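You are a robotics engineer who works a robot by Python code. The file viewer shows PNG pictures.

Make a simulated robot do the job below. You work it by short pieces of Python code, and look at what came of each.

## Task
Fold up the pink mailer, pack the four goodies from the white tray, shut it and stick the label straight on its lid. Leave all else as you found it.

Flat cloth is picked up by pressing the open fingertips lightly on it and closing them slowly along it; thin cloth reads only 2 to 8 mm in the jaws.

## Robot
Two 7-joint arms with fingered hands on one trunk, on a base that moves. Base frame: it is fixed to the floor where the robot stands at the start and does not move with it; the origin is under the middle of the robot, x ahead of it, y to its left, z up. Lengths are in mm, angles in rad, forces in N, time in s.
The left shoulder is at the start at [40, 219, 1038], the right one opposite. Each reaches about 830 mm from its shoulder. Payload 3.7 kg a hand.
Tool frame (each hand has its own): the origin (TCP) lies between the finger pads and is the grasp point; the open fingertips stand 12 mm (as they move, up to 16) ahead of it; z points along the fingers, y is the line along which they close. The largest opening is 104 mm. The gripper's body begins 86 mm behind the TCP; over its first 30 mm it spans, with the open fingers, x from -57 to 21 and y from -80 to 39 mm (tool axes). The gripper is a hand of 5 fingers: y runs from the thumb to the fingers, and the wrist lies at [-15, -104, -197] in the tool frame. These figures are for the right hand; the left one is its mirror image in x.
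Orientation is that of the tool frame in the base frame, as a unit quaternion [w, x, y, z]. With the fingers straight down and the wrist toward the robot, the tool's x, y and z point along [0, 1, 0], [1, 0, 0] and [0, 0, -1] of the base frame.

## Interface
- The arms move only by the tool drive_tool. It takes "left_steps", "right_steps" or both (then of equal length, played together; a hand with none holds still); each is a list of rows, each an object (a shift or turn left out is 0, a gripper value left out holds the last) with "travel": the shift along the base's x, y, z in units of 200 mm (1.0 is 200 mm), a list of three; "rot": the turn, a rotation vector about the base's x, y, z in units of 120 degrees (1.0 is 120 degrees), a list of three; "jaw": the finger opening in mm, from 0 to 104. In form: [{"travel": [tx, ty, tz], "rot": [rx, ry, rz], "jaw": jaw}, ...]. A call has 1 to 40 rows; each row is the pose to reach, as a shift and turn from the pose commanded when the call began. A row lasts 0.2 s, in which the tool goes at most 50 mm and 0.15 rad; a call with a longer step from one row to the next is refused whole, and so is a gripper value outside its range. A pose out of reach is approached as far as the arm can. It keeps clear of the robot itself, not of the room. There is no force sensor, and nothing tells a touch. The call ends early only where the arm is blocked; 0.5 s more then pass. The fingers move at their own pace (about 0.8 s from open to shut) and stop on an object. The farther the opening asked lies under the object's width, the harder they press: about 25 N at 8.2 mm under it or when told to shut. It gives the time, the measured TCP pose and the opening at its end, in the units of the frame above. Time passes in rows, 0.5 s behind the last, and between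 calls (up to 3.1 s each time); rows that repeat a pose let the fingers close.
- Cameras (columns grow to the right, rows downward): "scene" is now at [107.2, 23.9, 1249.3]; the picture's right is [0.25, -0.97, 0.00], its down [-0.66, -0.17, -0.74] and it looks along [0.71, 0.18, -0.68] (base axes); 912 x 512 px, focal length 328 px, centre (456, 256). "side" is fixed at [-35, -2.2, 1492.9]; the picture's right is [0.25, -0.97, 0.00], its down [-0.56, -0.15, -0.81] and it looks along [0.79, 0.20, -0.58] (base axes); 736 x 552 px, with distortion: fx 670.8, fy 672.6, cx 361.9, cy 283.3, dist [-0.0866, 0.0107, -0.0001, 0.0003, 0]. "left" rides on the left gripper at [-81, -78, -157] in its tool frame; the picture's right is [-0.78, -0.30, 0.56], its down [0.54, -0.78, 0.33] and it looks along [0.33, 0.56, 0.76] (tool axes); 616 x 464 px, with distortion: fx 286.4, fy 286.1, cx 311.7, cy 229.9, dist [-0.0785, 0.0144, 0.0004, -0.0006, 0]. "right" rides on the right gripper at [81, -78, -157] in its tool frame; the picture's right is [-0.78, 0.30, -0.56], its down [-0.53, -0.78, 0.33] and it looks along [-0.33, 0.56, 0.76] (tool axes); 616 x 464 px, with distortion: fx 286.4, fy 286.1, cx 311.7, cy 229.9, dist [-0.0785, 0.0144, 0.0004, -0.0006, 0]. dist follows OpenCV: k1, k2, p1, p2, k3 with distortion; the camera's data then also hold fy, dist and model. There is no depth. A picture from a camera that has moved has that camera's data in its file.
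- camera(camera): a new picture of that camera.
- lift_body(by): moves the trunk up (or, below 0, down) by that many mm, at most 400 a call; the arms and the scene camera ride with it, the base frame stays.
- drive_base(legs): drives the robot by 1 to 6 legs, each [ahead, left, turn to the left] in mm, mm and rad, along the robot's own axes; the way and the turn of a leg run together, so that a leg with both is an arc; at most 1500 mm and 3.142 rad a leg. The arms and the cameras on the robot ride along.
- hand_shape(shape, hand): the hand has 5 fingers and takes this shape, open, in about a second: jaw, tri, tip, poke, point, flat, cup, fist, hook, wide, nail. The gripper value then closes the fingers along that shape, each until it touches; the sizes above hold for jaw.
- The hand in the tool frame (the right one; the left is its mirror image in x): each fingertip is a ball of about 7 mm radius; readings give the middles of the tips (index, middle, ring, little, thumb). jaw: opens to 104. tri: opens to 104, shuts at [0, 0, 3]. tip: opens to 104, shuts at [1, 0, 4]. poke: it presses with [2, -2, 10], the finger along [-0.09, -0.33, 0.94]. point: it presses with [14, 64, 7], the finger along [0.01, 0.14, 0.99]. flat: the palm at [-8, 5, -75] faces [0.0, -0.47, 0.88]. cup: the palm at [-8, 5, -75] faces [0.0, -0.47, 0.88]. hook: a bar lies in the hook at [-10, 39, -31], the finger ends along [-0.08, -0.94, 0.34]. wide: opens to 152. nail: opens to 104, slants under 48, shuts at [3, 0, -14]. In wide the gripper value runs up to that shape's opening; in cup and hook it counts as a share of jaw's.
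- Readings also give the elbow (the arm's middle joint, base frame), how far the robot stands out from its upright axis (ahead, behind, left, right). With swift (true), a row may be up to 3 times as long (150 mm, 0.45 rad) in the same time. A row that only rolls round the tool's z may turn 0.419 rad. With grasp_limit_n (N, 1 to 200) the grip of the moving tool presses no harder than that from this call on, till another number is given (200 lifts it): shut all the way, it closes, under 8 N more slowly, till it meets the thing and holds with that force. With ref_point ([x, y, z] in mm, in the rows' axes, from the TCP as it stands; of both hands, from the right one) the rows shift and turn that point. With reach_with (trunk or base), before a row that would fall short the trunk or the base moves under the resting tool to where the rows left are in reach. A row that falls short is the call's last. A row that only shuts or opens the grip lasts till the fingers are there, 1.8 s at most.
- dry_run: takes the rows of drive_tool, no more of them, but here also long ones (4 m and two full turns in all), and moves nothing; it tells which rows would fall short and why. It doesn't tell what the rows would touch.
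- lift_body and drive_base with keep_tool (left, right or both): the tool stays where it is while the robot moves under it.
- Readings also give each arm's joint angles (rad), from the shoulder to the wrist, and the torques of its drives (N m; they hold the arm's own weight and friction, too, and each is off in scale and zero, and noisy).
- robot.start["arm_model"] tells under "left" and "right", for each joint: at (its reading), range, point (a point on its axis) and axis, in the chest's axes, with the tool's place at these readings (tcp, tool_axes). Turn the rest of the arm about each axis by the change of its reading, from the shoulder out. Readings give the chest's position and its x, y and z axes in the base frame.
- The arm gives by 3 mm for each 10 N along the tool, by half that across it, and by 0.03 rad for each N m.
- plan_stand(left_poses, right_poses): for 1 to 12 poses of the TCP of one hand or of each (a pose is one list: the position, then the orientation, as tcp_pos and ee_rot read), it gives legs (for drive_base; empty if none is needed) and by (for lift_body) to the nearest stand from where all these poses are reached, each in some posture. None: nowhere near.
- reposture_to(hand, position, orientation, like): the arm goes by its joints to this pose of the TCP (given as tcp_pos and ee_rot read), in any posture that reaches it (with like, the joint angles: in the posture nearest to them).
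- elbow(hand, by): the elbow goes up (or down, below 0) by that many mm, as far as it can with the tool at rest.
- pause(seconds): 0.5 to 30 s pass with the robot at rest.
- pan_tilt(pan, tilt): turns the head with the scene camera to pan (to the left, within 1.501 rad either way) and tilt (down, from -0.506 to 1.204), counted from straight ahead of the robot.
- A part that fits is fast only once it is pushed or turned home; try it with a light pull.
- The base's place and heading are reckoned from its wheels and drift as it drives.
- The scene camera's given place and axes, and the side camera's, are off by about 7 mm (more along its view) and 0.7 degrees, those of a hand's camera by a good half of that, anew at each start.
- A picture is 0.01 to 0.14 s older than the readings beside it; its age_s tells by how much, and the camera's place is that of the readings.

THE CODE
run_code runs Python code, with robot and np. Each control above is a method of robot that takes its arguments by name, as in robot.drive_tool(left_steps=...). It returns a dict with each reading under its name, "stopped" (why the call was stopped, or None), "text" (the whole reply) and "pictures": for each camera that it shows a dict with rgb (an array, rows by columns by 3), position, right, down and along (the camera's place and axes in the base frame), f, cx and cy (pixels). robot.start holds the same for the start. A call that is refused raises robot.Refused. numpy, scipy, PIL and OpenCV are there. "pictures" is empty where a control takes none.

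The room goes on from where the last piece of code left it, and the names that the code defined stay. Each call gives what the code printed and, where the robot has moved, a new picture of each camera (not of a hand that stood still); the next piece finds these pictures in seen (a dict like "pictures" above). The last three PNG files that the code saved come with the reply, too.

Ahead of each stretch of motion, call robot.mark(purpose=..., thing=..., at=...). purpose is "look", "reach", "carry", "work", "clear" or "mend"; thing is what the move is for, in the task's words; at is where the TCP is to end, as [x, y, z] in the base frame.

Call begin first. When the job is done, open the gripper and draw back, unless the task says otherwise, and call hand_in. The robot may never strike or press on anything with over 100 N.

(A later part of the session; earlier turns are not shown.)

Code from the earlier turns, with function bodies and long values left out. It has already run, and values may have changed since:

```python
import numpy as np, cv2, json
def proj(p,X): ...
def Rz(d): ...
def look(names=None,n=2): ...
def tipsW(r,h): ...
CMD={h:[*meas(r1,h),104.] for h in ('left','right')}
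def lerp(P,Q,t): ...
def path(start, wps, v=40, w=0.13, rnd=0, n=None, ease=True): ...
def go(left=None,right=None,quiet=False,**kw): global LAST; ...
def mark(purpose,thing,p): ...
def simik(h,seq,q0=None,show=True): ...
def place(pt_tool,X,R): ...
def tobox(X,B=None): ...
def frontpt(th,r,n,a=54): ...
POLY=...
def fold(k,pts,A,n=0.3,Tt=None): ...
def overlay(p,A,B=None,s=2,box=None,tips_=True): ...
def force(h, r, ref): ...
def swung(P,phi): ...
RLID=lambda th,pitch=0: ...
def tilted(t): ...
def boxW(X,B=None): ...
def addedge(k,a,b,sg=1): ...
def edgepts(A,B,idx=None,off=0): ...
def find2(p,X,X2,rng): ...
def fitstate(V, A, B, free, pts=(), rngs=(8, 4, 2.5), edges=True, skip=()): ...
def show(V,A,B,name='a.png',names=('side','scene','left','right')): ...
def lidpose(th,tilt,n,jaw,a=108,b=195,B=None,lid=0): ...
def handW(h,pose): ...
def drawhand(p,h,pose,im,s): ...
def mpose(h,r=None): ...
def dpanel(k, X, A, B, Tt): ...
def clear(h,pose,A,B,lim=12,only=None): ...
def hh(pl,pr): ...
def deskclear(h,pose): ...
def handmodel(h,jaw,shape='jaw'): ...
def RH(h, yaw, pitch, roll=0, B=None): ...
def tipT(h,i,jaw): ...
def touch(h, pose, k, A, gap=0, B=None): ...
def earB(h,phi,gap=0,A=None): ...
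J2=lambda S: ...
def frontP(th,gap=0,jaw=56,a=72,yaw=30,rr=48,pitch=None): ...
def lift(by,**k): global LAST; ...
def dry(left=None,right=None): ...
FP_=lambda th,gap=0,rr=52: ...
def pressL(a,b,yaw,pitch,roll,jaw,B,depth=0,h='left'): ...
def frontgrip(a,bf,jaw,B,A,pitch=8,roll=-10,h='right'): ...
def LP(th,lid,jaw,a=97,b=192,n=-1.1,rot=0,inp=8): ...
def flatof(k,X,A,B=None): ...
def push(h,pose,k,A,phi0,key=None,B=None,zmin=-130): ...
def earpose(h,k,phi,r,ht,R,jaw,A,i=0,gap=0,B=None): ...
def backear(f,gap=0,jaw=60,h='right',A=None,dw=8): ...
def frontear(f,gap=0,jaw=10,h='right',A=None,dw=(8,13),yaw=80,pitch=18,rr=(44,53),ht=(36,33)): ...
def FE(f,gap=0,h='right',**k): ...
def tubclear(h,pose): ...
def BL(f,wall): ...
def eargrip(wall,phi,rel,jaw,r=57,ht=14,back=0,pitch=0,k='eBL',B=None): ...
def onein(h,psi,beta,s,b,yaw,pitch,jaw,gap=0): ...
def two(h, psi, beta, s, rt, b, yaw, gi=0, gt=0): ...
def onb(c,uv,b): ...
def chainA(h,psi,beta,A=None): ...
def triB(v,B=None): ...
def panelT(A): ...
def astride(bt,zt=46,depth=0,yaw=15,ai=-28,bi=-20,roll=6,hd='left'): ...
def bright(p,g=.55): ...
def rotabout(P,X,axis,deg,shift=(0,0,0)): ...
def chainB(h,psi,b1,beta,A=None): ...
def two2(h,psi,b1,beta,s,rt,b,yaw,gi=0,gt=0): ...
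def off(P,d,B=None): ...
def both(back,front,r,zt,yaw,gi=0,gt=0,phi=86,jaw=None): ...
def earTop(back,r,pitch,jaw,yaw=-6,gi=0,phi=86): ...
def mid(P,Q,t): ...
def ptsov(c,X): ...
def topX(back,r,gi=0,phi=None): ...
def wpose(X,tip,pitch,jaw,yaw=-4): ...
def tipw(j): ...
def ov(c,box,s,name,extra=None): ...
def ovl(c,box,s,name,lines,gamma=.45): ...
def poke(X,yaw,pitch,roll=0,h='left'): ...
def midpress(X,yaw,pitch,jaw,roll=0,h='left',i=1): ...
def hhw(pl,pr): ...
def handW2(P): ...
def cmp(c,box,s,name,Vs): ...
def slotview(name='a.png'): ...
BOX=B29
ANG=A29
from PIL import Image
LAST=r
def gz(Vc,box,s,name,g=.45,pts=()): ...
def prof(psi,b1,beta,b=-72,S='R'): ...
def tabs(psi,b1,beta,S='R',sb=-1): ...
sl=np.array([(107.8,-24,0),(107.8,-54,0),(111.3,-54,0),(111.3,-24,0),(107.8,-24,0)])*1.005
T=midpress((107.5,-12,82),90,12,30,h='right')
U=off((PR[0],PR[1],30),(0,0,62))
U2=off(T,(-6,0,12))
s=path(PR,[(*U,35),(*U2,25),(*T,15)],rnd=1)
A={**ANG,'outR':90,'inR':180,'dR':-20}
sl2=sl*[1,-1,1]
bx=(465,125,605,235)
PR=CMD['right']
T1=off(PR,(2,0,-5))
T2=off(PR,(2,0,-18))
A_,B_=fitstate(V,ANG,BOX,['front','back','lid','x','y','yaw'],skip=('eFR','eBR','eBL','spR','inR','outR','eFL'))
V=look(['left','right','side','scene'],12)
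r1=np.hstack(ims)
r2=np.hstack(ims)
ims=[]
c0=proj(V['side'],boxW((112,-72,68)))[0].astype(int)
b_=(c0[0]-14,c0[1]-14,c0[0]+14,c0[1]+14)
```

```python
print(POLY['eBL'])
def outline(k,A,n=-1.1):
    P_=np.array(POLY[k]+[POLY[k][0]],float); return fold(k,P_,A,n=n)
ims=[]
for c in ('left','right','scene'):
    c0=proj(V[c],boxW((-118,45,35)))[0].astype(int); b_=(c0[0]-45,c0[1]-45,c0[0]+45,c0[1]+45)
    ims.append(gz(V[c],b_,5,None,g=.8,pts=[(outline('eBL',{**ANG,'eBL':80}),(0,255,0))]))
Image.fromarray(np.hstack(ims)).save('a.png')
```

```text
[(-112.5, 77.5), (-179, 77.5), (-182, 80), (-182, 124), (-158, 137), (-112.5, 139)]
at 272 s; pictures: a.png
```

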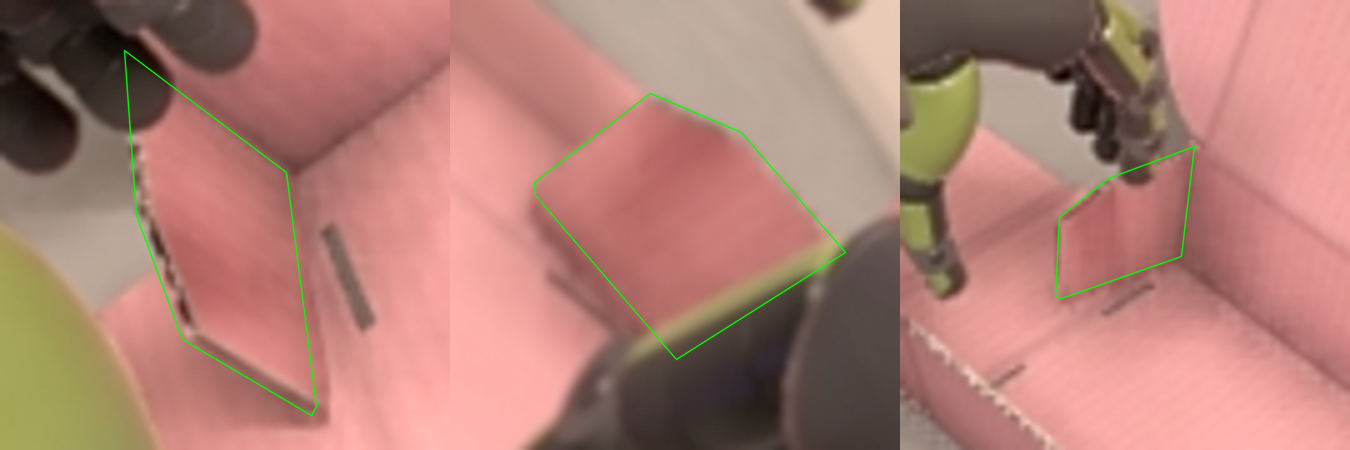

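```python
import types
G=dict(globals())
fn=[k for k,v in G.items() if isinstance(v,types.FunctionType)]
print(fn)
for k,v in G.items():
    if k.startswith('_'): continue
    if isinstance(v,(list,tuple)) and len(v)>0:
        e=v[0]
        if isinstance(e,(tuple,list)) and len(e)>=3 and isinstance(e[1],np.ndarray) and e[1].shape==(3,3): print(k,'poses',len(v))
        elif isinstance(e,(tuple,list)) and all(isinstance(x,(int,float,np.floating)) for x in e): print(k,v if len(v)<16 else len(v))
import linecache
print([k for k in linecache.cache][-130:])
```

```text
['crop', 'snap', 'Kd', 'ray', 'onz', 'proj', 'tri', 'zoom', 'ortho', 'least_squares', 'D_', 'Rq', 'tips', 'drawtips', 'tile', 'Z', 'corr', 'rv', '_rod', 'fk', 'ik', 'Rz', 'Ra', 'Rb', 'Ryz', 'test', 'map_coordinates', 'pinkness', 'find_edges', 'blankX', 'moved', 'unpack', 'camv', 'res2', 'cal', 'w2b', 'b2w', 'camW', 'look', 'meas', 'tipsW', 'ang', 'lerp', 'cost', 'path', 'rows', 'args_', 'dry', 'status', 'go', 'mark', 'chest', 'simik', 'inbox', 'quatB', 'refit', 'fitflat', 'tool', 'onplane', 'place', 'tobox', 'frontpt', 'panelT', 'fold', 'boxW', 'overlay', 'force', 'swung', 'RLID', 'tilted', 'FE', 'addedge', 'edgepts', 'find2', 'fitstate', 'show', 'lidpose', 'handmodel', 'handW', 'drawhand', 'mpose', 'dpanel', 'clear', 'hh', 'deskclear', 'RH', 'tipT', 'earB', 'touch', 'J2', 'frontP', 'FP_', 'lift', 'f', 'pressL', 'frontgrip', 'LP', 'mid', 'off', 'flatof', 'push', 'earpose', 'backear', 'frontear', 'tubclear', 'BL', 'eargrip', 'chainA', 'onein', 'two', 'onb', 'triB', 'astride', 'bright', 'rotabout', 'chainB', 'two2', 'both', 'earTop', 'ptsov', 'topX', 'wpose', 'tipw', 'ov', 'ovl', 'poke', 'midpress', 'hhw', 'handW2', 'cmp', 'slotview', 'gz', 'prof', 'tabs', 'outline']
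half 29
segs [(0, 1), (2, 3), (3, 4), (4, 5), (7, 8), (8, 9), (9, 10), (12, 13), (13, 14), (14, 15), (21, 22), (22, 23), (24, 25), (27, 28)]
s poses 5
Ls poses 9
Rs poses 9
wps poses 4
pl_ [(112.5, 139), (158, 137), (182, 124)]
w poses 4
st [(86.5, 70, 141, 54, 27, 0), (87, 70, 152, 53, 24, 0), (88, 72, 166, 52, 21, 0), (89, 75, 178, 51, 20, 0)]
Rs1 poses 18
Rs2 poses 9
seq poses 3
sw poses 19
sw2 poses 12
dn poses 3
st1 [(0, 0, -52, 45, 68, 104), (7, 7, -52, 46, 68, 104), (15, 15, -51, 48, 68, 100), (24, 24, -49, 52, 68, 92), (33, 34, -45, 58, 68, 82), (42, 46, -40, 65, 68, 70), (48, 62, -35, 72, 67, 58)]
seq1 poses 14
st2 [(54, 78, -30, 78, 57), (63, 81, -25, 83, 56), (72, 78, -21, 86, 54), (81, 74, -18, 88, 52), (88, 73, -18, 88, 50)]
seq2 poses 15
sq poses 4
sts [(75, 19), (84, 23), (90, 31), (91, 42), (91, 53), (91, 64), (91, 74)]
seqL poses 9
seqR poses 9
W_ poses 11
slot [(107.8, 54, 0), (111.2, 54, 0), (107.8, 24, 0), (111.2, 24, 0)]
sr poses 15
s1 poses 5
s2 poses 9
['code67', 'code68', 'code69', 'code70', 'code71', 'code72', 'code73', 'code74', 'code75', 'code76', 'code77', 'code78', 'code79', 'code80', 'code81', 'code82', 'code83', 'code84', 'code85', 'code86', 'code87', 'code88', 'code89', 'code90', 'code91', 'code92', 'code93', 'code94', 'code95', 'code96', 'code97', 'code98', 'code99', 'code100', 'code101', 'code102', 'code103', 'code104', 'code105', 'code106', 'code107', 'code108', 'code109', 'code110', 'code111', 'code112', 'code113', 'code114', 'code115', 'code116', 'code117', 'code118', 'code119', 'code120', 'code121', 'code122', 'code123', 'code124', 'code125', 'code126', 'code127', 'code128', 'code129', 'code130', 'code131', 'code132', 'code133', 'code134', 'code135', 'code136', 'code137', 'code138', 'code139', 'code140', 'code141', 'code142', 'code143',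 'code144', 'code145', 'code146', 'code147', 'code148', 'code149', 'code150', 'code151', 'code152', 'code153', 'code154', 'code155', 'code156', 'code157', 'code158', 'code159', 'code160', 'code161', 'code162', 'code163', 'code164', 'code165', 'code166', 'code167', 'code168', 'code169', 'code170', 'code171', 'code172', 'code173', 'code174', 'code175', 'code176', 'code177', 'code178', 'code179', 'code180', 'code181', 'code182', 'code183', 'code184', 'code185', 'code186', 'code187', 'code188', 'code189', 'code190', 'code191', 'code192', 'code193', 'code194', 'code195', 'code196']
at 272 s; pictures: none, as the robot has not moved
```

```python
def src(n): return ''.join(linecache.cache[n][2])
mine=[k for k in linecache.cache if k.startswith('code')]
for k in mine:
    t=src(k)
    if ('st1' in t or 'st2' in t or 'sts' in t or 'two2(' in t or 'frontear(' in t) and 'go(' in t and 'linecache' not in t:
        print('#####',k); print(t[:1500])
```

```text
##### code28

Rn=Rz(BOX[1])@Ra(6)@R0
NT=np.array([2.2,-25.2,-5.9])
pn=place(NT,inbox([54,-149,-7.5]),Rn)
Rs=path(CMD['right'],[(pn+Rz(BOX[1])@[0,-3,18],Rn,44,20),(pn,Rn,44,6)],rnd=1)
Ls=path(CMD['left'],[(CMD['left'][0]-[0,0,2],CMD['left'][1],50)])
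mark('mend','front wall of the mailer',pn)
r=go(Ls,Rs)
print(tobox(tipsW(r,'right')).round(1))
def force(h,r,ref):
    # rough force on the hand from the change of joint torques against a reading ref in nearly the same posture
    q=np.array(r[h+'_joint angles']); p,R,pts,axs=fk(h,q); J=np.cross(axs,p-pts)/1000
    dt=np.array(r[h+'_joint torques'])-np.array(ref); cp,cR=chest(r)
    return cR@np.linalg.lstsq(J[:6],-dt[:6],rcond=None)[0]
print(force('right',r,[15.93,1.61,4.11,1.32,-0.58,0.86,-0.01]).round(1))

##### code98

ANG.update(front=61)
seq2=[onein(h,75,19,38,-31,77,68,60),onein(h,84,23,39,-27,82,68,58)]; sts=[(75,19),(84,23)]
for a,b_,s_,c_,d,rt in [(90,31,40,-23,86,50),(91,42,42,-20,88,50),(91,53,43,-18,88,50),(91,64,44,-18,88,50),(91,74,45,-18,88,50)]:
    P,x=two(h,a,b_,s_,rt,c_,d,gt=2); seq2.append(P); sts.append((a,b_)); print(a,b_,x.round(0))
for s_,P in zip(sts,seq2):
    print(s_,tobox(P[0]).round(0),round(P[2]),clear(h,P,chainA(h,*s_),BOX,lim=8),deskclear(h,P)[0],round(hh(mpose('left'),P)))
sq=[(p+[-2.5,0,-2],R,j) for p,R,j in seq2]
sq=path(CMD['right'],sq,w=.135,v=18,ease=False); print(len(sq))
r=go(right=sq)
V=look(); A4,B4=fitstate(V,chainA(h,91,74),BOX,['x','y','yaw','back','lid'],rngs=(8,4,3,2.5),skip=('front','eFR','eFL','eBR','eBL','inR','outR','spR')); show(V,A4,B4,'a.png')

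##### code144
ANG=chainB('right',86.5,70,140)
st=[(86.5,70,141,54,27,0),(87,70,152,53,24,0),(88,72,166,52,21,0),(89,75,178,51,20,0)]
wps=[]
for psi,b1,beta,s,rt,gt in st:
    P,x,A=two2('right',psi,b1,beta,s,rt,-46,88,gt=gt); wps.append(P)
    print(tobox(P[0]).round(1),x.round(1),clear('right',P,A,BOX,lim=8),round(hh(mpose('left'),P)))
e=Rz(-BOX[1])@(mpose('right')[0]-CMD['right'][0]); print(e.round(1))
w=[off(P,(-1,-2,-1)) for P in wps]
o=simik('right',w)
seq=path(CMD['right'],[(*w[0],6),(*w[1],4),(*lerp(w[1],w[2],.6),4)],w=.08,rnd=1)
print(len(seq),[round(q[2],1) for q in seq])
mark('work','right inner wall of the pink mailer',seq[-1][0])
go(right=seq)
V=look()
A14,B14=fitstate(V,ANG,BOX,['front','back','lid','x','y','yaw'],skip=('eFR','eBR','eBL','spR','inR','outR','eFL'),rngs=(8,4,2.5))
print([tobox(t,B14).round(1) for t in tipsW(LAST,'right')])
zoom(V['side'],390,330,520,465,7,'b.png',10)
at 272 s; pictures: none, as the robot has not moved
```

```python
print(triB([('scene',(497,312)),('right',(181,333))],[np.zeros(3),0.,0.]),triB([('scene',(497,312)),('side',(466,490))],[np.zeros(3),0.,0.]))
ANG.update(outR=90,inR=180,dR=-8,eBL=82,front=84.5,back=84.5)
def pinchR(B,jaw=0,z=36,b=-22,yaw=88,pitch=4,dz=0):
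    R=RH('right',yaw,pitch,0,B=B); return (boxW((112.3,b,z+dz),B),R,jaw)
for yawf,c in ((20,(0,100)),(28,(-10,118)),(28,(-40,118))):
  for pitch in (4,15):
    Bs=[[np.array([np.interp(t,[0,.6,1],[BOX[0][0],22,c[0]]),np.interp(t,[0,1],[BOX[0][1],c[1]]),0]),BOX[1]+(yawf-BOX[1])*t,0.] for t in np.linspace(0,1,12)]
    sq=[pinchR(B,pitch=pitch) for B in Bs]
    print(yawf,c,pitch); o=simik('right',sq)
print([j['range'] for j in robot.start['arm_model']['right']['joints']] if 'joints' in robot.start['arm_model']['right'] else robot.start['arm_model']['right'])
```

```text
(array([  87.5,   20.7, -137.5]), array([0.5, 1.2])) (array([  88.,   18., -138.]), array([0.7, 1.2]))
20 (0, 100) 4
right max err 0.0 0.000 min margin 0.48 at row 0 [ 0.61  0.69 -0.79  2.03  0.78 -1.19  0.25] end [ 1.1   0.43 -1.    1.01  1.73 -1.53 -1.44]
20 (0, 100) 15
right max err 0.0 0.000 min margin 0.42 at row 0 [ 0.45  0.75 -0.72  2.09  0.7  -0.95  0.23] end [ 1.06  0.4  -0.9   0.87  1.84 -1.58 -1.57]
28 (-10, 118) 4
right max err 0.0 0.000 min margin 0.36 at row 11 [ 1.25  0.19 -1.04  0.52  1.72 -1.65 -1.76] end [ 1.25  0.19 -1.04  0.52  1.72 -1.65 -1.76]
28 (-10, 118) 15
right max err 10.5 0.010 min margin 0.27 at row 11 [ 1.24  0.16 -0.94  0.35  1.78 -1.74 -1.88] end [ 1.24  0.16 -0.94  0.35  1.78 -1.74 -1.88]
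28 (-40, 118) 4
right max err 0.0 0.000 min margin 0.38 at row 11 [ 1.25  0.13 -1.05  0.49  1.71 -1.62 -1.73] end [ 1.25  0.13 -1.05  0.49  1.71 -1.62 -1.73]
28 (-40, 118) 15
right max err 10.5 0.010 min margin 0.31 at row 11 [ 1.24  0.11 -0.94  0.35  1.78 -1.7  -1.84] end [ 1.24  0.11 -0.94  0.35  1.78 -1.7  -1.84]
{'at': [1.99125, 0.44035, -1.36729, 2.19877, 1.4652, -1.77325, 1.72805], 'range': [[-1.15192, 2.96706], [-0.40143, 2.56563], [-2.56563, 2.56563], [0.03491, 2.51327], [-2.86234, 2.86234], [-2.00713, 2.00713], [-3.00197, 3.00197]], 'point': [[39.4, -152.0, 0.4], [39.4, -220.5, 0.3], [118.0, -261.1, 35.4], [307.3, -338.2, 124.5], [301.3, -244.1, 141.4], [252.8, -51.5, 155.6], [285.9, -51.3, 111.7]], 'axis': [[0.0, -1.0, -0.0014], [0.4086, 0.0012, -0.9127], [0.8256, -0.4267, 0.3691], [-0.4788, -0.184, 0.8584], [-0.2437, 0.9672, 0.0714], [0.7883, 0.1546, 0.5956], [0.6025, 0.0027, -0.7981]], 'slides': [False, False, False, False, False, False, False], 'tcp': [357.4, -35.8, -41.5], 'tool_axes': [[-0.0001, 1.0, 0.0033], [1.0, 0.0001, 0.0008], [0.0008, 0.0033, -1.0]]}
at 272 s; pictures: none, as the robot has not moved
```

```python
PR=CMD['right']; PL=CMD['left']
Gp=pinchR(BOX,30,z=35,b=-22,yaw=84); Gp=off(Gp,(-1.5,-1.5,0))
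U1=off(PR,(0,0,15)); U2=off((Gp[0],lerp(PR,Gp,.7)[1],30),(0,0,48))
sR=path(PR,[(*U1,10),(*U2,18),(*Gp,22)],rnd=1)
print([clear('right',p,ANG,BOX,5) for p in sR])
BT=[np.array([-5.,106.,0]),24.,0.]
Bs=[[np.array([np.interp(t,[0,.7,1],[BOX[0][0],24,BT[0][0]]),np.interp(t,[0,1],[BOX[0][1],BT[0][1]]),0]),BOX[1]+(BT[1]-BOX[1])*t,0.] for t in np.linspace(0,1,13)]
for B in Bs:
    X=boxW(np.array([(-260,b,0) for b in np.linspace(-70,70,15)]+[(a,76,0) for a in np.linspace(-260,-115,10)]),B)
    print(round(B[1]),round(np.hypot(np.maximum(0,X[:,0]+266),np.maximum(0,163-X[:,1])).min()),end=' | ')
B0=list(BOX); BOX[:]=BT
E0,_=frontear(0,gap=18,h='left',dw=(0,0),yaw=80)
BOX[:]=B0
E1=(E0[0]+[-25,-15,60],E0[1],E0[2])
print('\n',E0[0],E1[0])
sL=path(PL,[(PL[0]+[-60,-60,15],lerp(PL,E1,.3)[1],50),E1],rnd=1,v=45)
print(len(sR),len(sL),[clear('left',p,ANG,BOX,10) for p in sL],[tubclear('left',p) for p in sL])
print([clear('left',E1,ANG,B,15) for B in Bs])
o=simik('left',sL+[E0]); dry(left=sL,right=sR)
```

```text
[{'eFR': (-3.1, (6, 23, 4)), 'outR': (-1.4, (6, 23, 4)), 'spR': (-7.5, (6, 23, 4)), 'inR': (-7.3, (6, 23, 4))}, {'spR': (1.3, (-11, 23, 4)), 'inR': (1.1, (-11, 23, 4))}, {}, {}, {}, {}]
-47 77 | -41 61 | -35 48 | -30 38 | -24 31 | -18 33 | -12 36 | -6 35 | 0 30 | 6 19 | 12 32 | 18 59 | 24 82 | 
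 [ -92.19747416 -100.95070919   27.06200771] [-117.19747416 -115.95070919   87.06200771]
6 8 [{}, {}, {}, {}, {}, {}, {}, {}] [186, 173, 183, 187, 201, 223, 253, 269]
[{}, {}, {}, {}, {}, {}, {}, {}, {}, {}, {}, {}, {}]
left max err 43.7 0.090 min margin 0.02 at row 6 [ 1.04  1.3  -1.48  2.49  0.71 -0.55  0.53] end [ 0.79  1.16 -1.49  2.42  0.33 -0.53  0.69]
8 rows: left hand would fall short: row 7, 8 (row 7: joint 4 at its end (1 is at the shoulder); short by 9.0 mm and 0.0 rad; the last pose is in reach with the trunk moved by -250.0 mm; with reach_with the robot looks for a place from which the rows are in reach)
at 272 s; pictures: scene, side
```

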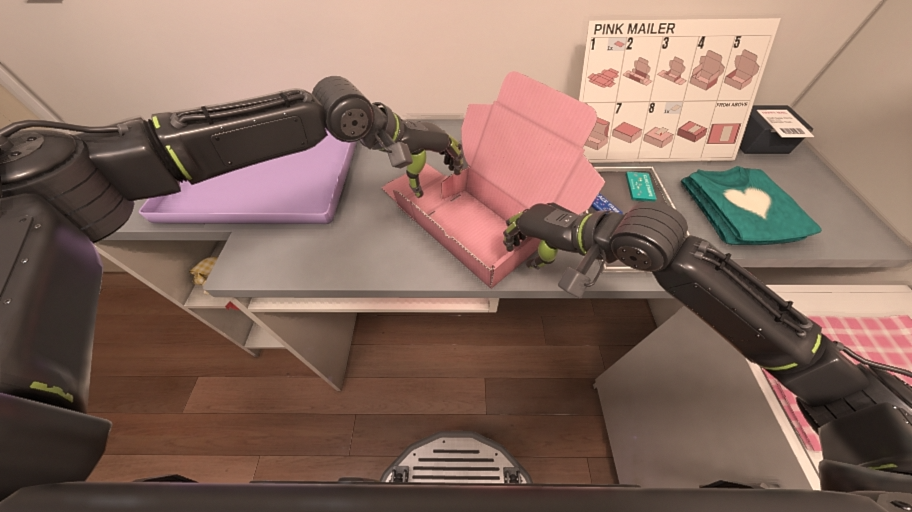

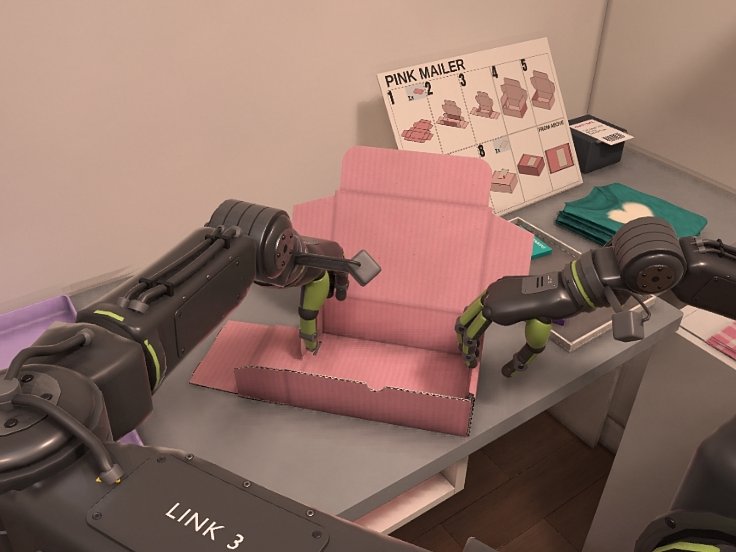

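```python
BM=[np.array([26.,124.,0]),-8.,0.]
B0=list(BOX); BOX[:]=BM
FS=(4,18,34,50,67,84,100,116,131,145,157,166,171)
sw=[frontear(f,h='left',dw=(0,0),yaw=80)[0] for f in FS]
for f,P in zip(FS,sw):
    res=push('left',P,'eFL',ANG,max(0,f-5)); print(f,tobox(P[0]).round(0),res,clear('left',P,{**ANG,'eFL':res[0]},BOX,lim=12,only=[k for k in POLY if k!='eFL']),round(hh(P,pinchR(BM,8))),tubclear('left',P))
E0,_=frontear(0,gap=15,h='left',dw=(0,0),yaw=80)
o=simik('left',[lerp(CMD['left'],E0,t) for t in (.3,.6,1)]+sw)
BOX[:]=BT
st1=[(0,0,-52,62,68,104),(7,5,-52,63,68,104),(15,9,-51,64,68,100),(26,12,-49,66,68,92),(38,14,-45,69,68,82),(50,16,-40,72,68,70),(62,18,-35,75,68,62),(75,19,-31,78,68,60),(84,23,-27,82,68,58)]
seq1=[onein('left',a,b_,39,c_,d,e,f) for a,b_,c_,d,e,f in st1]
A={**ANG,'eFL':88,'eBL':88}
for s_,P in zip(st1,seq1): print(s_[:2],P[0].round(0),clear('left',P,chainA('left',*s_[:2],A=A),BOX,lim=8),deskclear('left',P),tubclear('left',P))
o=simik('left',[lerp(sw[-1],seq1[0],t) for t in np.linspace(0,1,8)]+seq1,q0=o[-1][3])
print([round(x[2],2) for x in o])
BOX[:]=B0
```

```text
4 [-166. -132.   29.] (np.float64(4.0), 0.0, (44, 21, -26), array([-160., -136.,  -10.])) {} 215 126
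18 [-170. -119.   30.] (np.float64(18.0), 0.0, (44, 21, -26), array([-165., -136.,   -9.])) {} 214 116
34 [-169. -101.   32.] (np.float64(34.0), 0.0, (44, 21, -26), array([-169., -136.,   -8.])) {} 207 105
50 [-165.  -87.   34.] (np.float64(50.0), 0.0, (29, 31, -26), array([-156., -140.,  -10.])) {} 198 98
67 [-160.  -76.   35.] (np.float64(67.0), 0.0, (11, 39, -24), array([-140., -143.,  -10.])) {} 191 94
84 [-153.  -63.   36.] (np.float64(84.0), 0.0, (11, 39, -24), array([-149., -143.,  -10.])) {} 182 91
100 [-140.  -43.   37.] (np.float64(100.0), 0.0, (-8, 30, -22), array([-144., -139.,  -11.])) {'eBL': (9.2, (44, 18, -21))} 166 90
116 [-124.  -30.   37.] (np.float64(116.0), 0.0, (-8, 30, -22), array([-160., -139.,  -11.])) {'eBL': (-8.0, (43, 15, -16))} 149 94
131 [-104.  -26.   37.] (np.float64(131.0), 0.0, (-7, 28, -17), array([-171., -133.,  -10.])) {'eBL': (10.1, (43, 13, -12))} 130 96
145 [-90. -33.  36.] (np.float64(146.0), 1.1, (-7, 26, -13), array([-173., -127.,  -11.])) {} 116 101
157 [-82. -43.  35.] (np.float64(158.0), 1.1, (-7, 26, -13), array([-174., -127.,  -11.])) {} 108 106
166 [-77. -52.  35.] (np.float64(167.0), 1.1, (-7, 26, -13), array([-174., -127.,  -11.])) {'front': (10.6, (0, -32, -26))} 105 110
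171 [-75. -57.  34.] (np.float64(172.0), 1.1, (-7, 26, -13), array([-174., -127.,  -11.])) {'front': (5.3, (0, -32, -26))} 104 113
left max err 0.0 0.000 min margin 0.71 at row 2 [ 0.95  1.04 -1.28  1.75  2.15 -0.86 -1.28] end [ 0.85  0.57 -0.93  1.44  1.76 -1.09 -1.05]
(0, 0) [-216.  -52.  -79.] {'inL': (0.0, (11, 64, -25))} (11.2, (27, 59, 0)) 179
(7, 5) [-218.  -53.  -54.] {'inL': (0.0, (11, 64, -19))} (11.8, (27, 59, 0)) 178
(15, 9) [-215.  -50.  -28.] {'inL': (-0.0, (11, 64, -13))} (24.5, (27, 57, 0)) 175
(26, 12) [-206.  -42.    3.] {'inL': (0.0, (11, 62, -12))} (47.1, (0, -53, 3)) 168
(38, 14) [-193.  -29.   31.] {'inL': (0.0, (-6, 47, 4))} (32.4, (0, -47, 3)) 160
(50, 16) [-178.  -15.   53.] {'inL': (0.0, (-6, 43, 4))} (20.6, (0, -43, 3)) 156
(62, 18) [-159.    0.   71.] {'inL': (-0.0, (-6, 39, 4))} (28.4, (0, -39, 3)) 155
(75, 19) [-136.   16.   80.] {'inL': (-0.0, (-6, 37, 4))} (35.2, (0, -47, -17)) 153
(84, 23) [-118.   30.   82.] {'inL': (-0.0, (-6, 35, 4))} (39.1, (0, -45, -17)) 147
left max err 0.0 0.000 min margin 0.43 at row 10 [-0.34  0.03  0.45  1.61  2.12 -1.26 -1.93] end [-0.04  0.13  0.18  1.75  1.92 -1.13 -1.51]
[np.float64(0.91), np.float64(0.92), np.float64(0.83), np.float64(0.79), np.float64(0.75), np.float64(0.69), np.float64(0.64), np.float64(0.5), np.float64(0.45), np.float64(0.44), np.float64(0.43), np.float64(0.44), np.float64(0.46), np.float64(0.49), np.float64(0.51), np.float64(0.52), np.float64(0.53)]
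at 272 s; pictures: none, as the robot has not moved
```

```python
def fearL(f,gap=0,jaw=10,yaw=80,pitch=18,A=None):
    A={**(A or ANG),'eFL':f}
    roll=np.interp(f,[0,60,100,131,157],[0,6,22,20,4]); yw=np.interp(f,[0,60,116,171],[yaw-15,yaw,yaw+12,yaw+12])
    R=RH('left',yw,pitch,roll); t=np.interp(f,[50,120],[0,1])
    P2=earpose('left','eFL',f,40,40,R,jaw,A,i=2); P0=earpose('left','eFL',f,np.interp(f,[100,150],[48,53]),np.interp(f,[100,150],[36,33]),R,jaw,A,i=0)
    return touch('left',lerp(P2,P0,t),'eFL',A,gap=gap)
BOX[:]=BM
FS=(4,18,34,50,67,84,100,108,116,124,131,145,157,166,171)
sw=[fearL(f) for f in FS]
for f,P in zip(FS,sw):
    res=push('left',P,'eFL',ANG,max(0,f-5)); print(f,tobox(P[0]).round(0),res,clear('left',P,{**ANG,'eFL':res[0]},BOX,lim=12,only=[k for k in POLY if k!='eFL']),round(hh(P,pinchR(BM,8))),tubclear('left',P))
E0=fearL(0,gap=15)
o=simik('left',[lerp(CMD['left'],E0,t) for t in (.3,.6,1)]+sw)
BOX[:]=B0
```

```text
4 [-154. -131.   33.] (np.float64(4.0), 0.0, (44, 21, -26), array([-160., -141.,   -9.])) {} 206 140
18 [-160. -117.   34.] (np.float64(18.0), 0.0, (44, 18, -21), array([-164., -136.,  -10.])) {} 205 129
34 [-160. -101.   35.] (np.float64(34.0), 0.0, (29, 29, -21), array([-148., -139.,  -10.])) {'front': (11.8, (11, 39, -24))} 200 121
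50 [-159.  -89.   35.] (np.float64(50.0), 0.0, (29, 29, -21), array([-150., -139.,  -10.])) {'front': (10.6, (11, 39, -24))} 195 114
67 [-161.  -70.   36.] (np.float64(67.0), 0.0, (11, 36, -19), array([-142., -140.,  -11.])) {} 191 103
84 [-155.  -49.   37.] (np.float64(84.0), 0.0, (11, 36, -19), array([-153., -140.,  -11.])) {} 181 96
100 [-142.  -33.   39.] (np.float64(100.0), 0.0, (-8, 32, -27), array([-142., -142.,  -10.])) {} 167 99
108 [-134.  -26.   40.] (np.float64(108.0), 0.0, (-8, 32, -27), array([-148., -142.,  -10.])) {'eBL': (3.4, (27, 11, 0))} 159 100
116 [-126.  -20.   41.] (np.float64(116.0), 0.0, (-8, 30, -22), array([-156., -138.,  -11.])) {'eBL': (-0.4, (27, 11, 0))} 150 101
124 [-117.  -19.   41.] (np.float64(124.0), 0.0, (-8, 30, -22), array([-161., -138.,  -11.])) {'eBL': (6.1, (43, 13, -12))} 141 102
131 [-109.  -20.   40.] (np.float64(131.0), 0.0, (-8, 30, -22), array([-163., -138.,  -10.])) {'eBL': (11.8, (43, 13, -12))} 134 103
145 [-93. -27.  38.] (np.float64(145.0), 0.0, (-7, 28, -17), array([-170., -133.,  -10.])) {} 117 101
157 [-82. -38.  36.] (np.float64(158.0), 1.0, (-7, 28, -17), array([-173., -133.,  -11.])) {} 106 101
166 [-77. -46.  35.] (np.float64(166.0), 0.0, (-7, 26, -13), array([-173., -128.,  -10.])) {} 103 103
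171 [-75. -51.  35.] (np.float64(172.0), 1.1, (-7, 26, -13), array([-173., -128.,  -11.])) {'front': (8.5, (-8, 32, -27))} 102 105
left max err 0.0 0.000 min margin 0.58 at row 2 [ 1.02  1.12 -1.43  1.94  1.97 -0.53 -0.94] end [ 0.9   0.5  -0.92  1.31  1.82 -1.23 -1.29]
at 272 s; pictures: none, as the robot has not moved
```

```python
def fearL(f,gap=0,jaw=10,yaw=80,pitch=18,A=None):
    A={**(A or ANG),'eFL':f}
    roll=np.interp(f,[0,60,100,131,157],[0,6,22,20,4]); yw=np.interp(f,[0,60,116,171],[yaw-15,yaw,yaw+10,yaw+10])
    R=RH('left',yw,pitch,roll); t=np.interp(f,[50,120],[0,1])
    P2=earpose('left','eFL',f,40,40,R,jaw,A,i=2); P0=earpose('left','eFL',f,np.interp(f,[80,116,150],[42,43,53]),np.interp(f,[100,150],[36,33]),R,jaw,A,i=0)
    return touch('left',lerp(P2,P0,t),'eFL',A,gap=gap)
B0=list(BOX); BOX[:]=BM; E0=fearL(0,gap=16); BOX[:]=B0
PR=CMD['right']; PL=CMD['left']
Gc=(Gp[0],Gp[1],0)
sR=path(PR,[(*U1,10),(*U2,18),(*Gp,22)],rnd=1)
E1=(E0[0]+[-8,-14,75],E0[1],E0[2])
sL=path(PL,[(PL[0]+[-65,-55,12],lerp(PL,E1,.4)[1],45),E1],rnd=1,v=45,w=.14)
print(len(sR),len(sL),[clear('left',p,ANG,BOX,10) for p in sL],[tubclear('left',p) for p in sL])
o=simik('left',sL+[E0])
n=len(sL); sR2=sR+[(Gp[0],Gp[1],14),Gc,Gc]
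dry(left=sL,right=sR2)
mark('reach','pink mailer: pinch the locked right wall',Gp[0])
go(left=sL,right=sR2)
print(tobox(tipsW(LAST,'right')).round(1))
V=look(['scene','side','left','right'],4)
A_,B_=fitstate(V,ANG,BOX,['front','back','lid','x','y','yaw'],skip=('eFR','eBR','eBL','spR','inR','outR','eFL'))
```

```text
6 7 [{}, {}, {}, {}, {}, {}, {}] [185, 168, 162, 166, 168, 174, 180]
left max err 0.0 0.000 min margin 0.43 at row 6 [ 1.06  1.23 -1.28  2.09  1.93 -0.66 -0.75] end [ 0.91  1.12 -1.3   1.94  1.9  -0.58 -0.9 ]
9 rows: every row is in reach
left p [-154.6  -20.3  106.6] err [-0.9 -2.2  0.2] rot err [ 0.1 -0.1  0.1] gap 9.4 q [ 1.26  1.25 -1.5   2.1   1.99 -0.6  -0.77]
   tips [[-6.3, 11.3, 3.6], [10.8, 12.4, 3.4], [27.7, 11.7, 0.8], [42.0, 14.9, -11.8], [-0.6, -12.1, 3.4]] tq [9.02, 2.15, 6.0, 0.85, 0.36, 0.77, 0.02]
right p [97.9 43.4 36.6] err [1.9 1.3 1.6] rot err [-0.   0.1 -0. ] gap 14.8 q [ 0.6   0.68 -0.78  2.06  0.72 -1.23  0.33]
   tips [[3.3, 13.6, 4.7], [-11.1, 14.4, 2.9], [-26.3, 15.4, -1.5], [-42.4, 13.3, -13.0], [-0.6, -8.8, 0.9]] tq [12.75, 3.74, 2.96, 3.4, -0.36, 1.12, 0.05]
t 275.3 stopped None chest [212.6, -248.3, 1205.3]
[[ 96.9 -23.   32.9]
 [ 97.8  -8.6  34.7]
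 [ 98.7   6.6  39.1]
 [103.3  22.3  50.4]
 [119.8 -21.5  35.1]]
fit {'front': 85.4, 'back': 83.6, 'lid': -19.1, 'x': 48.2, 'y': 148.9, 'yaw': -53.3} {'dustR': 46, 'tuck': 111, 'inL': 69, 'dustL': 95, 'front': 5} pts
at 275 s; pictures: scene, right, left, side
```

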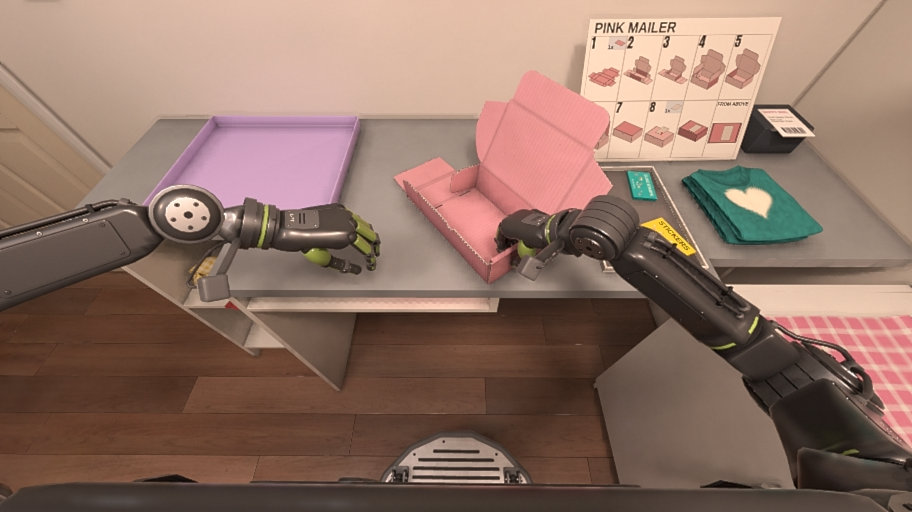

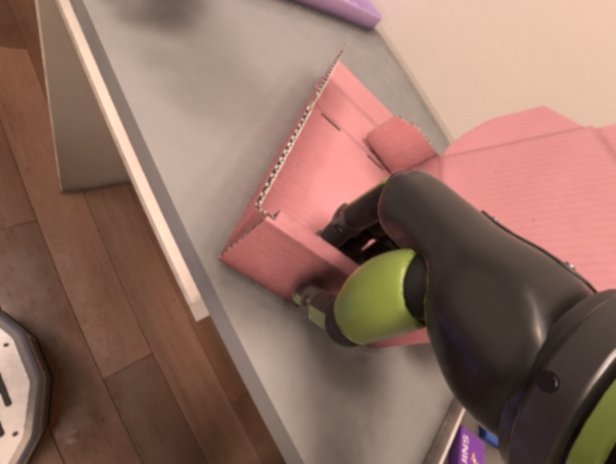

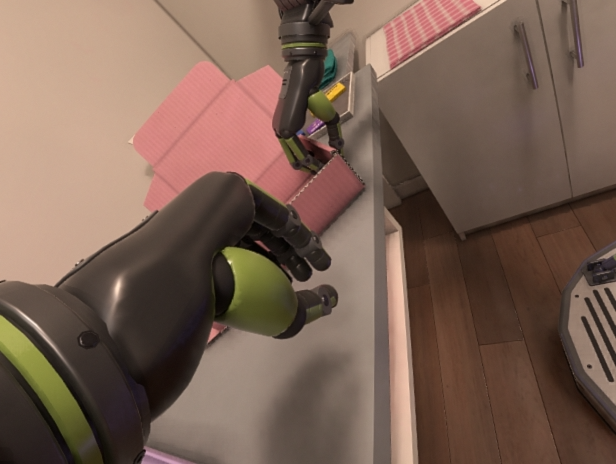

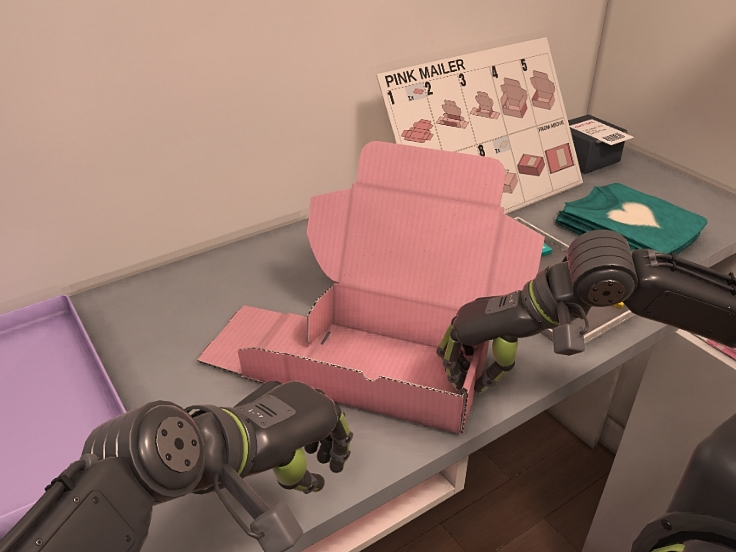

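```python
ANG.update(lid=A_['lid'],back=84); BOX[:]=B_
def carried(P,B1,B2):
    Q=Rz(B2[1]-B1[1]); return (np.r_[B2[0][:2],0]+Q@(P[0]-np.r_[B1[0][:2],0]),Q@P[1],P[2])
PR=CMD['right']; PL=CMD['left']
ts=np.linspace(0,1,9)
Bs=[[np.array([np.interp(t,[0,.6,1],[BOX[0][0],32,BM[0][0]]),np.interp(t,[0,1],[BOX[0][1],BM[0][1]]),0]),BOX[1]+(BM[1]-BOX[1])*t,0.] for t in ts]
def tubbox(B,amax=-260):
    X=boxW(np.array([(amax,b,0) for b in np.linspace(-70,70,15)]+[(a,76,0) for a in np.linspace(amax,-115,10)]),B)
    return round(np.hypot(np.maximum(0,X[:,0]+266),np.maximum(0,163-X[:,1])).min())
print([tubbox(B) for B in Bs])
sR=path(PR,[carried(PR,BOX,B) for B in Bs[1:]],w=.12)
n=len(sR); print(n)
E0b=(E0[0]+[0,-8,0],E0[1],E0[2])
sL=[PL]*(n-3)+path(PL,[E0b],n=4)
print([clear('left',p,ANG,BM,12) for p in sL[-4:]])
dry(left=sL,right=sR)
mark('carry','pink mailer: turn it for the left side',sR[-1][0])
go(left=sL,right=sR)
V=look(['scene','side','left','right'],4)
A_,B_=fitstate(V,ANG,BM,['front','back','lid','x','y','yaw'],skip=('eFR','eBR','eBL','spR','inR','outR'))
show(V,A_,B_,'a.png')
```

```text
[103, 84, 67, 53, 41, 32, 30, 34, 35]
8
[{}, {}, {}, {}]
9 rows: every row is in reach
left p [-147.   -12.2   31.2] err [-1.3 -0.1 -0.2] rot err [ 0.1 -0.1  0.1] gap 9.4 q [ 1.09  1.15 -1.53  1.98  1.98 -0.48 -0.93]
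   tips [[-6.3, 11.3, 3.6], [10.8, 12.4, 3.4], [27.7, 11.7, 0.8], [42.0, 14.9, -11.8], [-0.6, -12.1, 3.4]] tq [9.79, 3.34, 5.77, 1.73, 0.29, 0.6, 0.08]
right p [137.3  83.5  37.9] err [1.7 0.6 2.9] rot err [-0.3  0.3 -0.3] gap 14.7 q [ 0.83  0.68 -0.79  1.54  1.54 -1.3  -0.87]
   tips [[3.7, 13.2, 2.1], [-10.0, 14.4, 1.6], [-27.1, 14.8, -1.2], [-42.4, 13.3, -13.0], [-1.5, -9.7, 1.8]] tq [17.42, 2.88, 3.15, 2.79, 0.96, 0.88, 0.08]
t 277.7 stopped None chest [212.4, -248.0, 1206.4]
fit {'front': 90.8, 'back': 83.8, 'lid': -19.2, 'x': 29.6, 'y': 123.5, 'yaw': -8.9} {'dustR': 68, 'tuck': 132, 'eFL': 6, 'inL': 46, 'dustL': 95, 'front': 6} pts
at 278 s; pictures: scene, right, left, side, a.png
```

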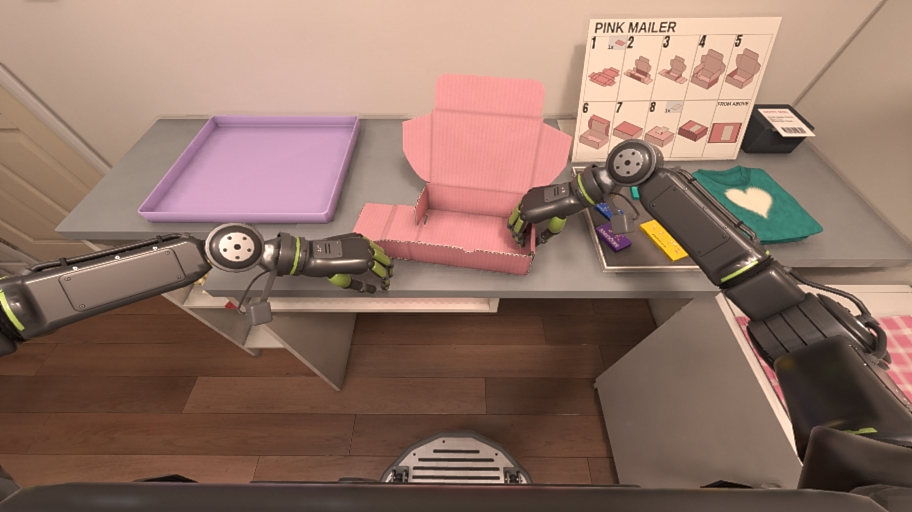

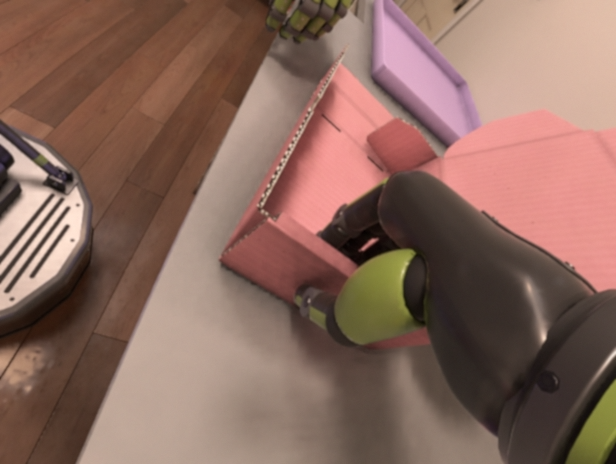

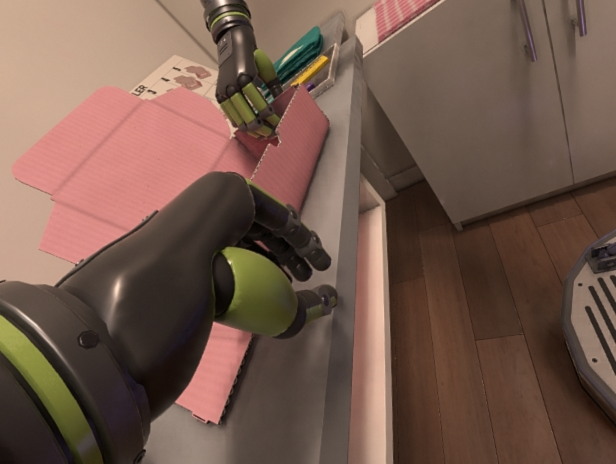

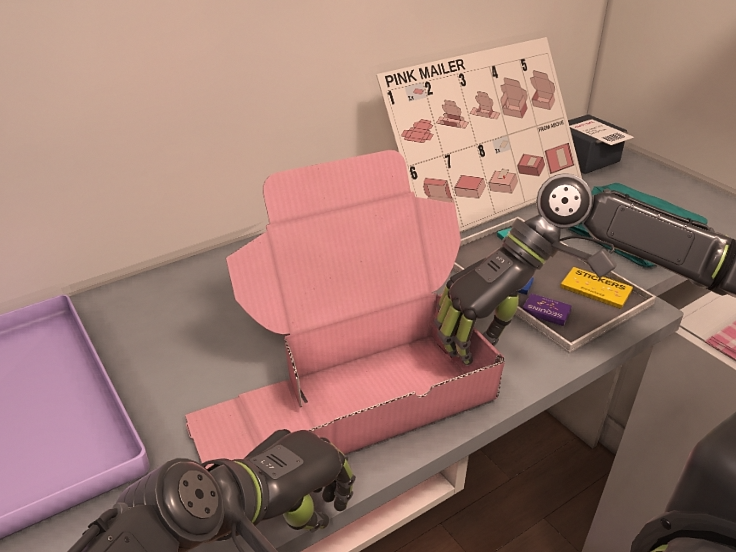

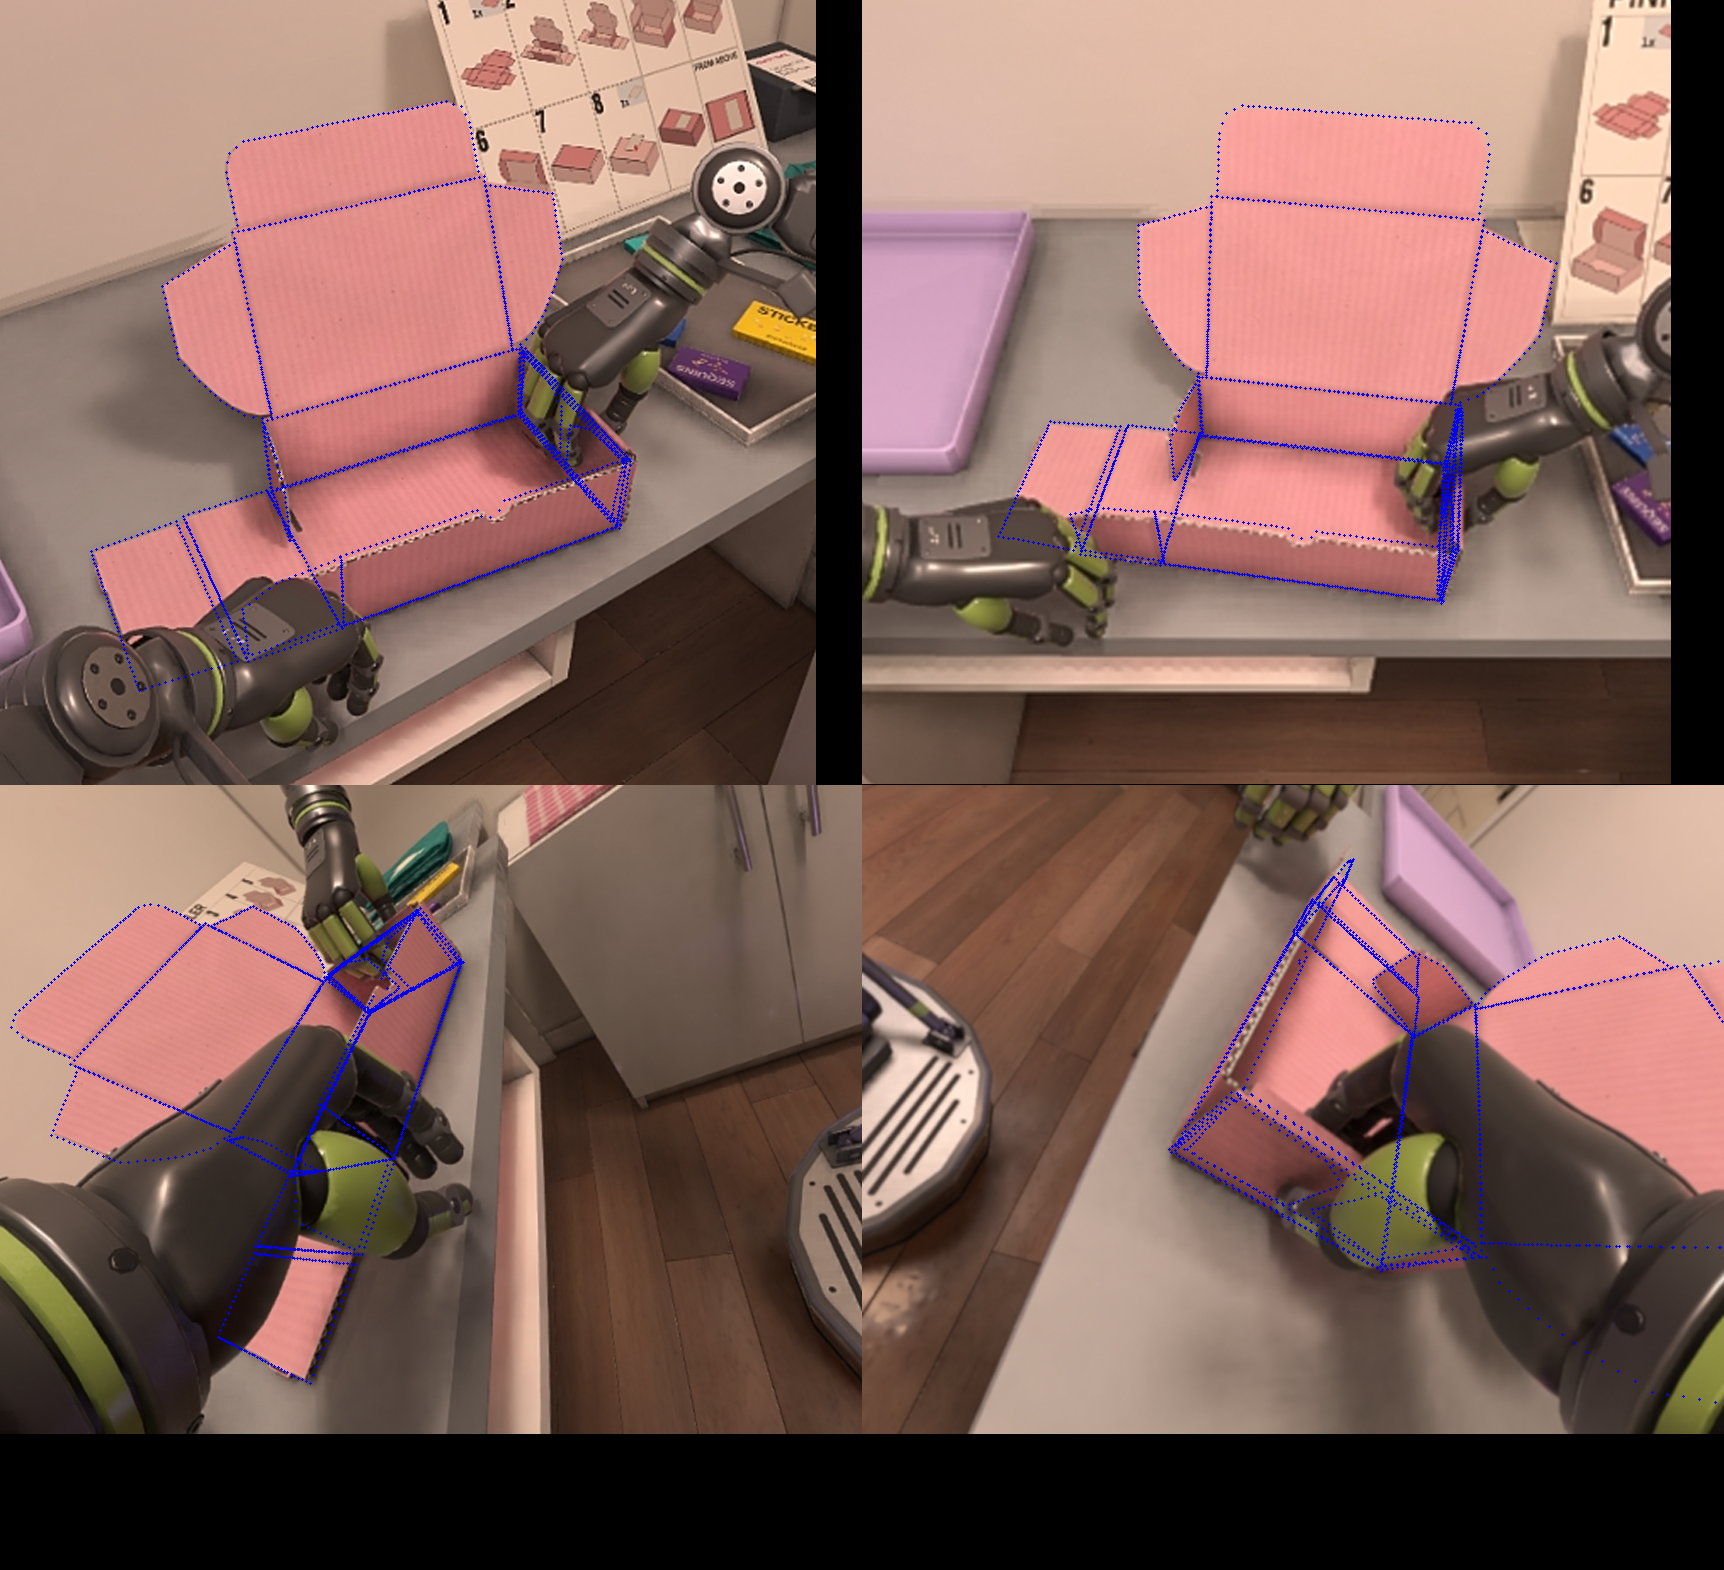

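```python
ANG.update(lid=A_['lid'],back=84,front=84.5); BOX[:]=B_
FS=(3,18,34,50,67,84,100,116,131,145,157,164,168,168,155,138,122)
sw=[fearL(f,A={**ANG,'front':np.interp(f,[0,20,70,100],[85,89,89,84.5])}) for f in FS]
for f,P in zip(FS,sw):
    res=push('left',P,'eFL',ANG,max(0,f-5)); print(f,res[0],clear('left',P,{**ANG,'eFL':res[0]},BOX,lim=10,only=[k for k in POLY if k!='eFL']),end='; ')
PL=CMD['left']; PR=CMD['right']
E=sw[-1]
up=[off(E,(0,3,22)),off(E,(-5,3,50))]
sL=[lerp(PL,sw[0],.5)]+sw+up
Rp=off(PR,(0,0,-5))
dry(left=sL)
mark('work','pink mailer: fold the front left ear in',sw[12][0])
go(left=sL,right=[Rp])
V=look(['scene','side','left','right'],4)
A_,B_=fitstate(V,{**ANG,'eFL':85},BOX,['back','lid','x','y','yaw'],skip=('eFR','eBR','eBL','spR','inR','outR','eFL','front'))
show(V,A_,B_,'a.png')
```

```text
3 5.0 {}; 18 23.0 {}; 34 41.0 {}; 50 59.0 {}; 67 72.0 {}; 84 85.0 {}; 100 100.0 {}; 116 116.0 {'eBL': (3.3, (27, 11, 0))}; 131 131.0 {'eBL': (9.0, (43, 13, -12))}; 145 145.0 {}; 157 158.0 {}; 164 164.0 {}; 168 168.0 {}; 168 168.0 {}; 155 155.0 {}; 138 138.0 {}; 122 122.0 {'eBL': (3.7, (27, 11, 0))}; 20 rows: every row is in reach
Traceback (most recent call last):
  File "code206", line 13, in <module>
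    go(left=sL,right=[Rp])
    ~~^^^^^^^^^^^^^^^^^^^^
  File "code14", line 60, in go
    r=robot.drive_tool(**{h+'_steps':rows(h,s) for h,s in part.items()},**kw); LAST=r
Refused: row 17 steps farther than a row can; nothing moved
at 278 s; pictures: scene, side
```

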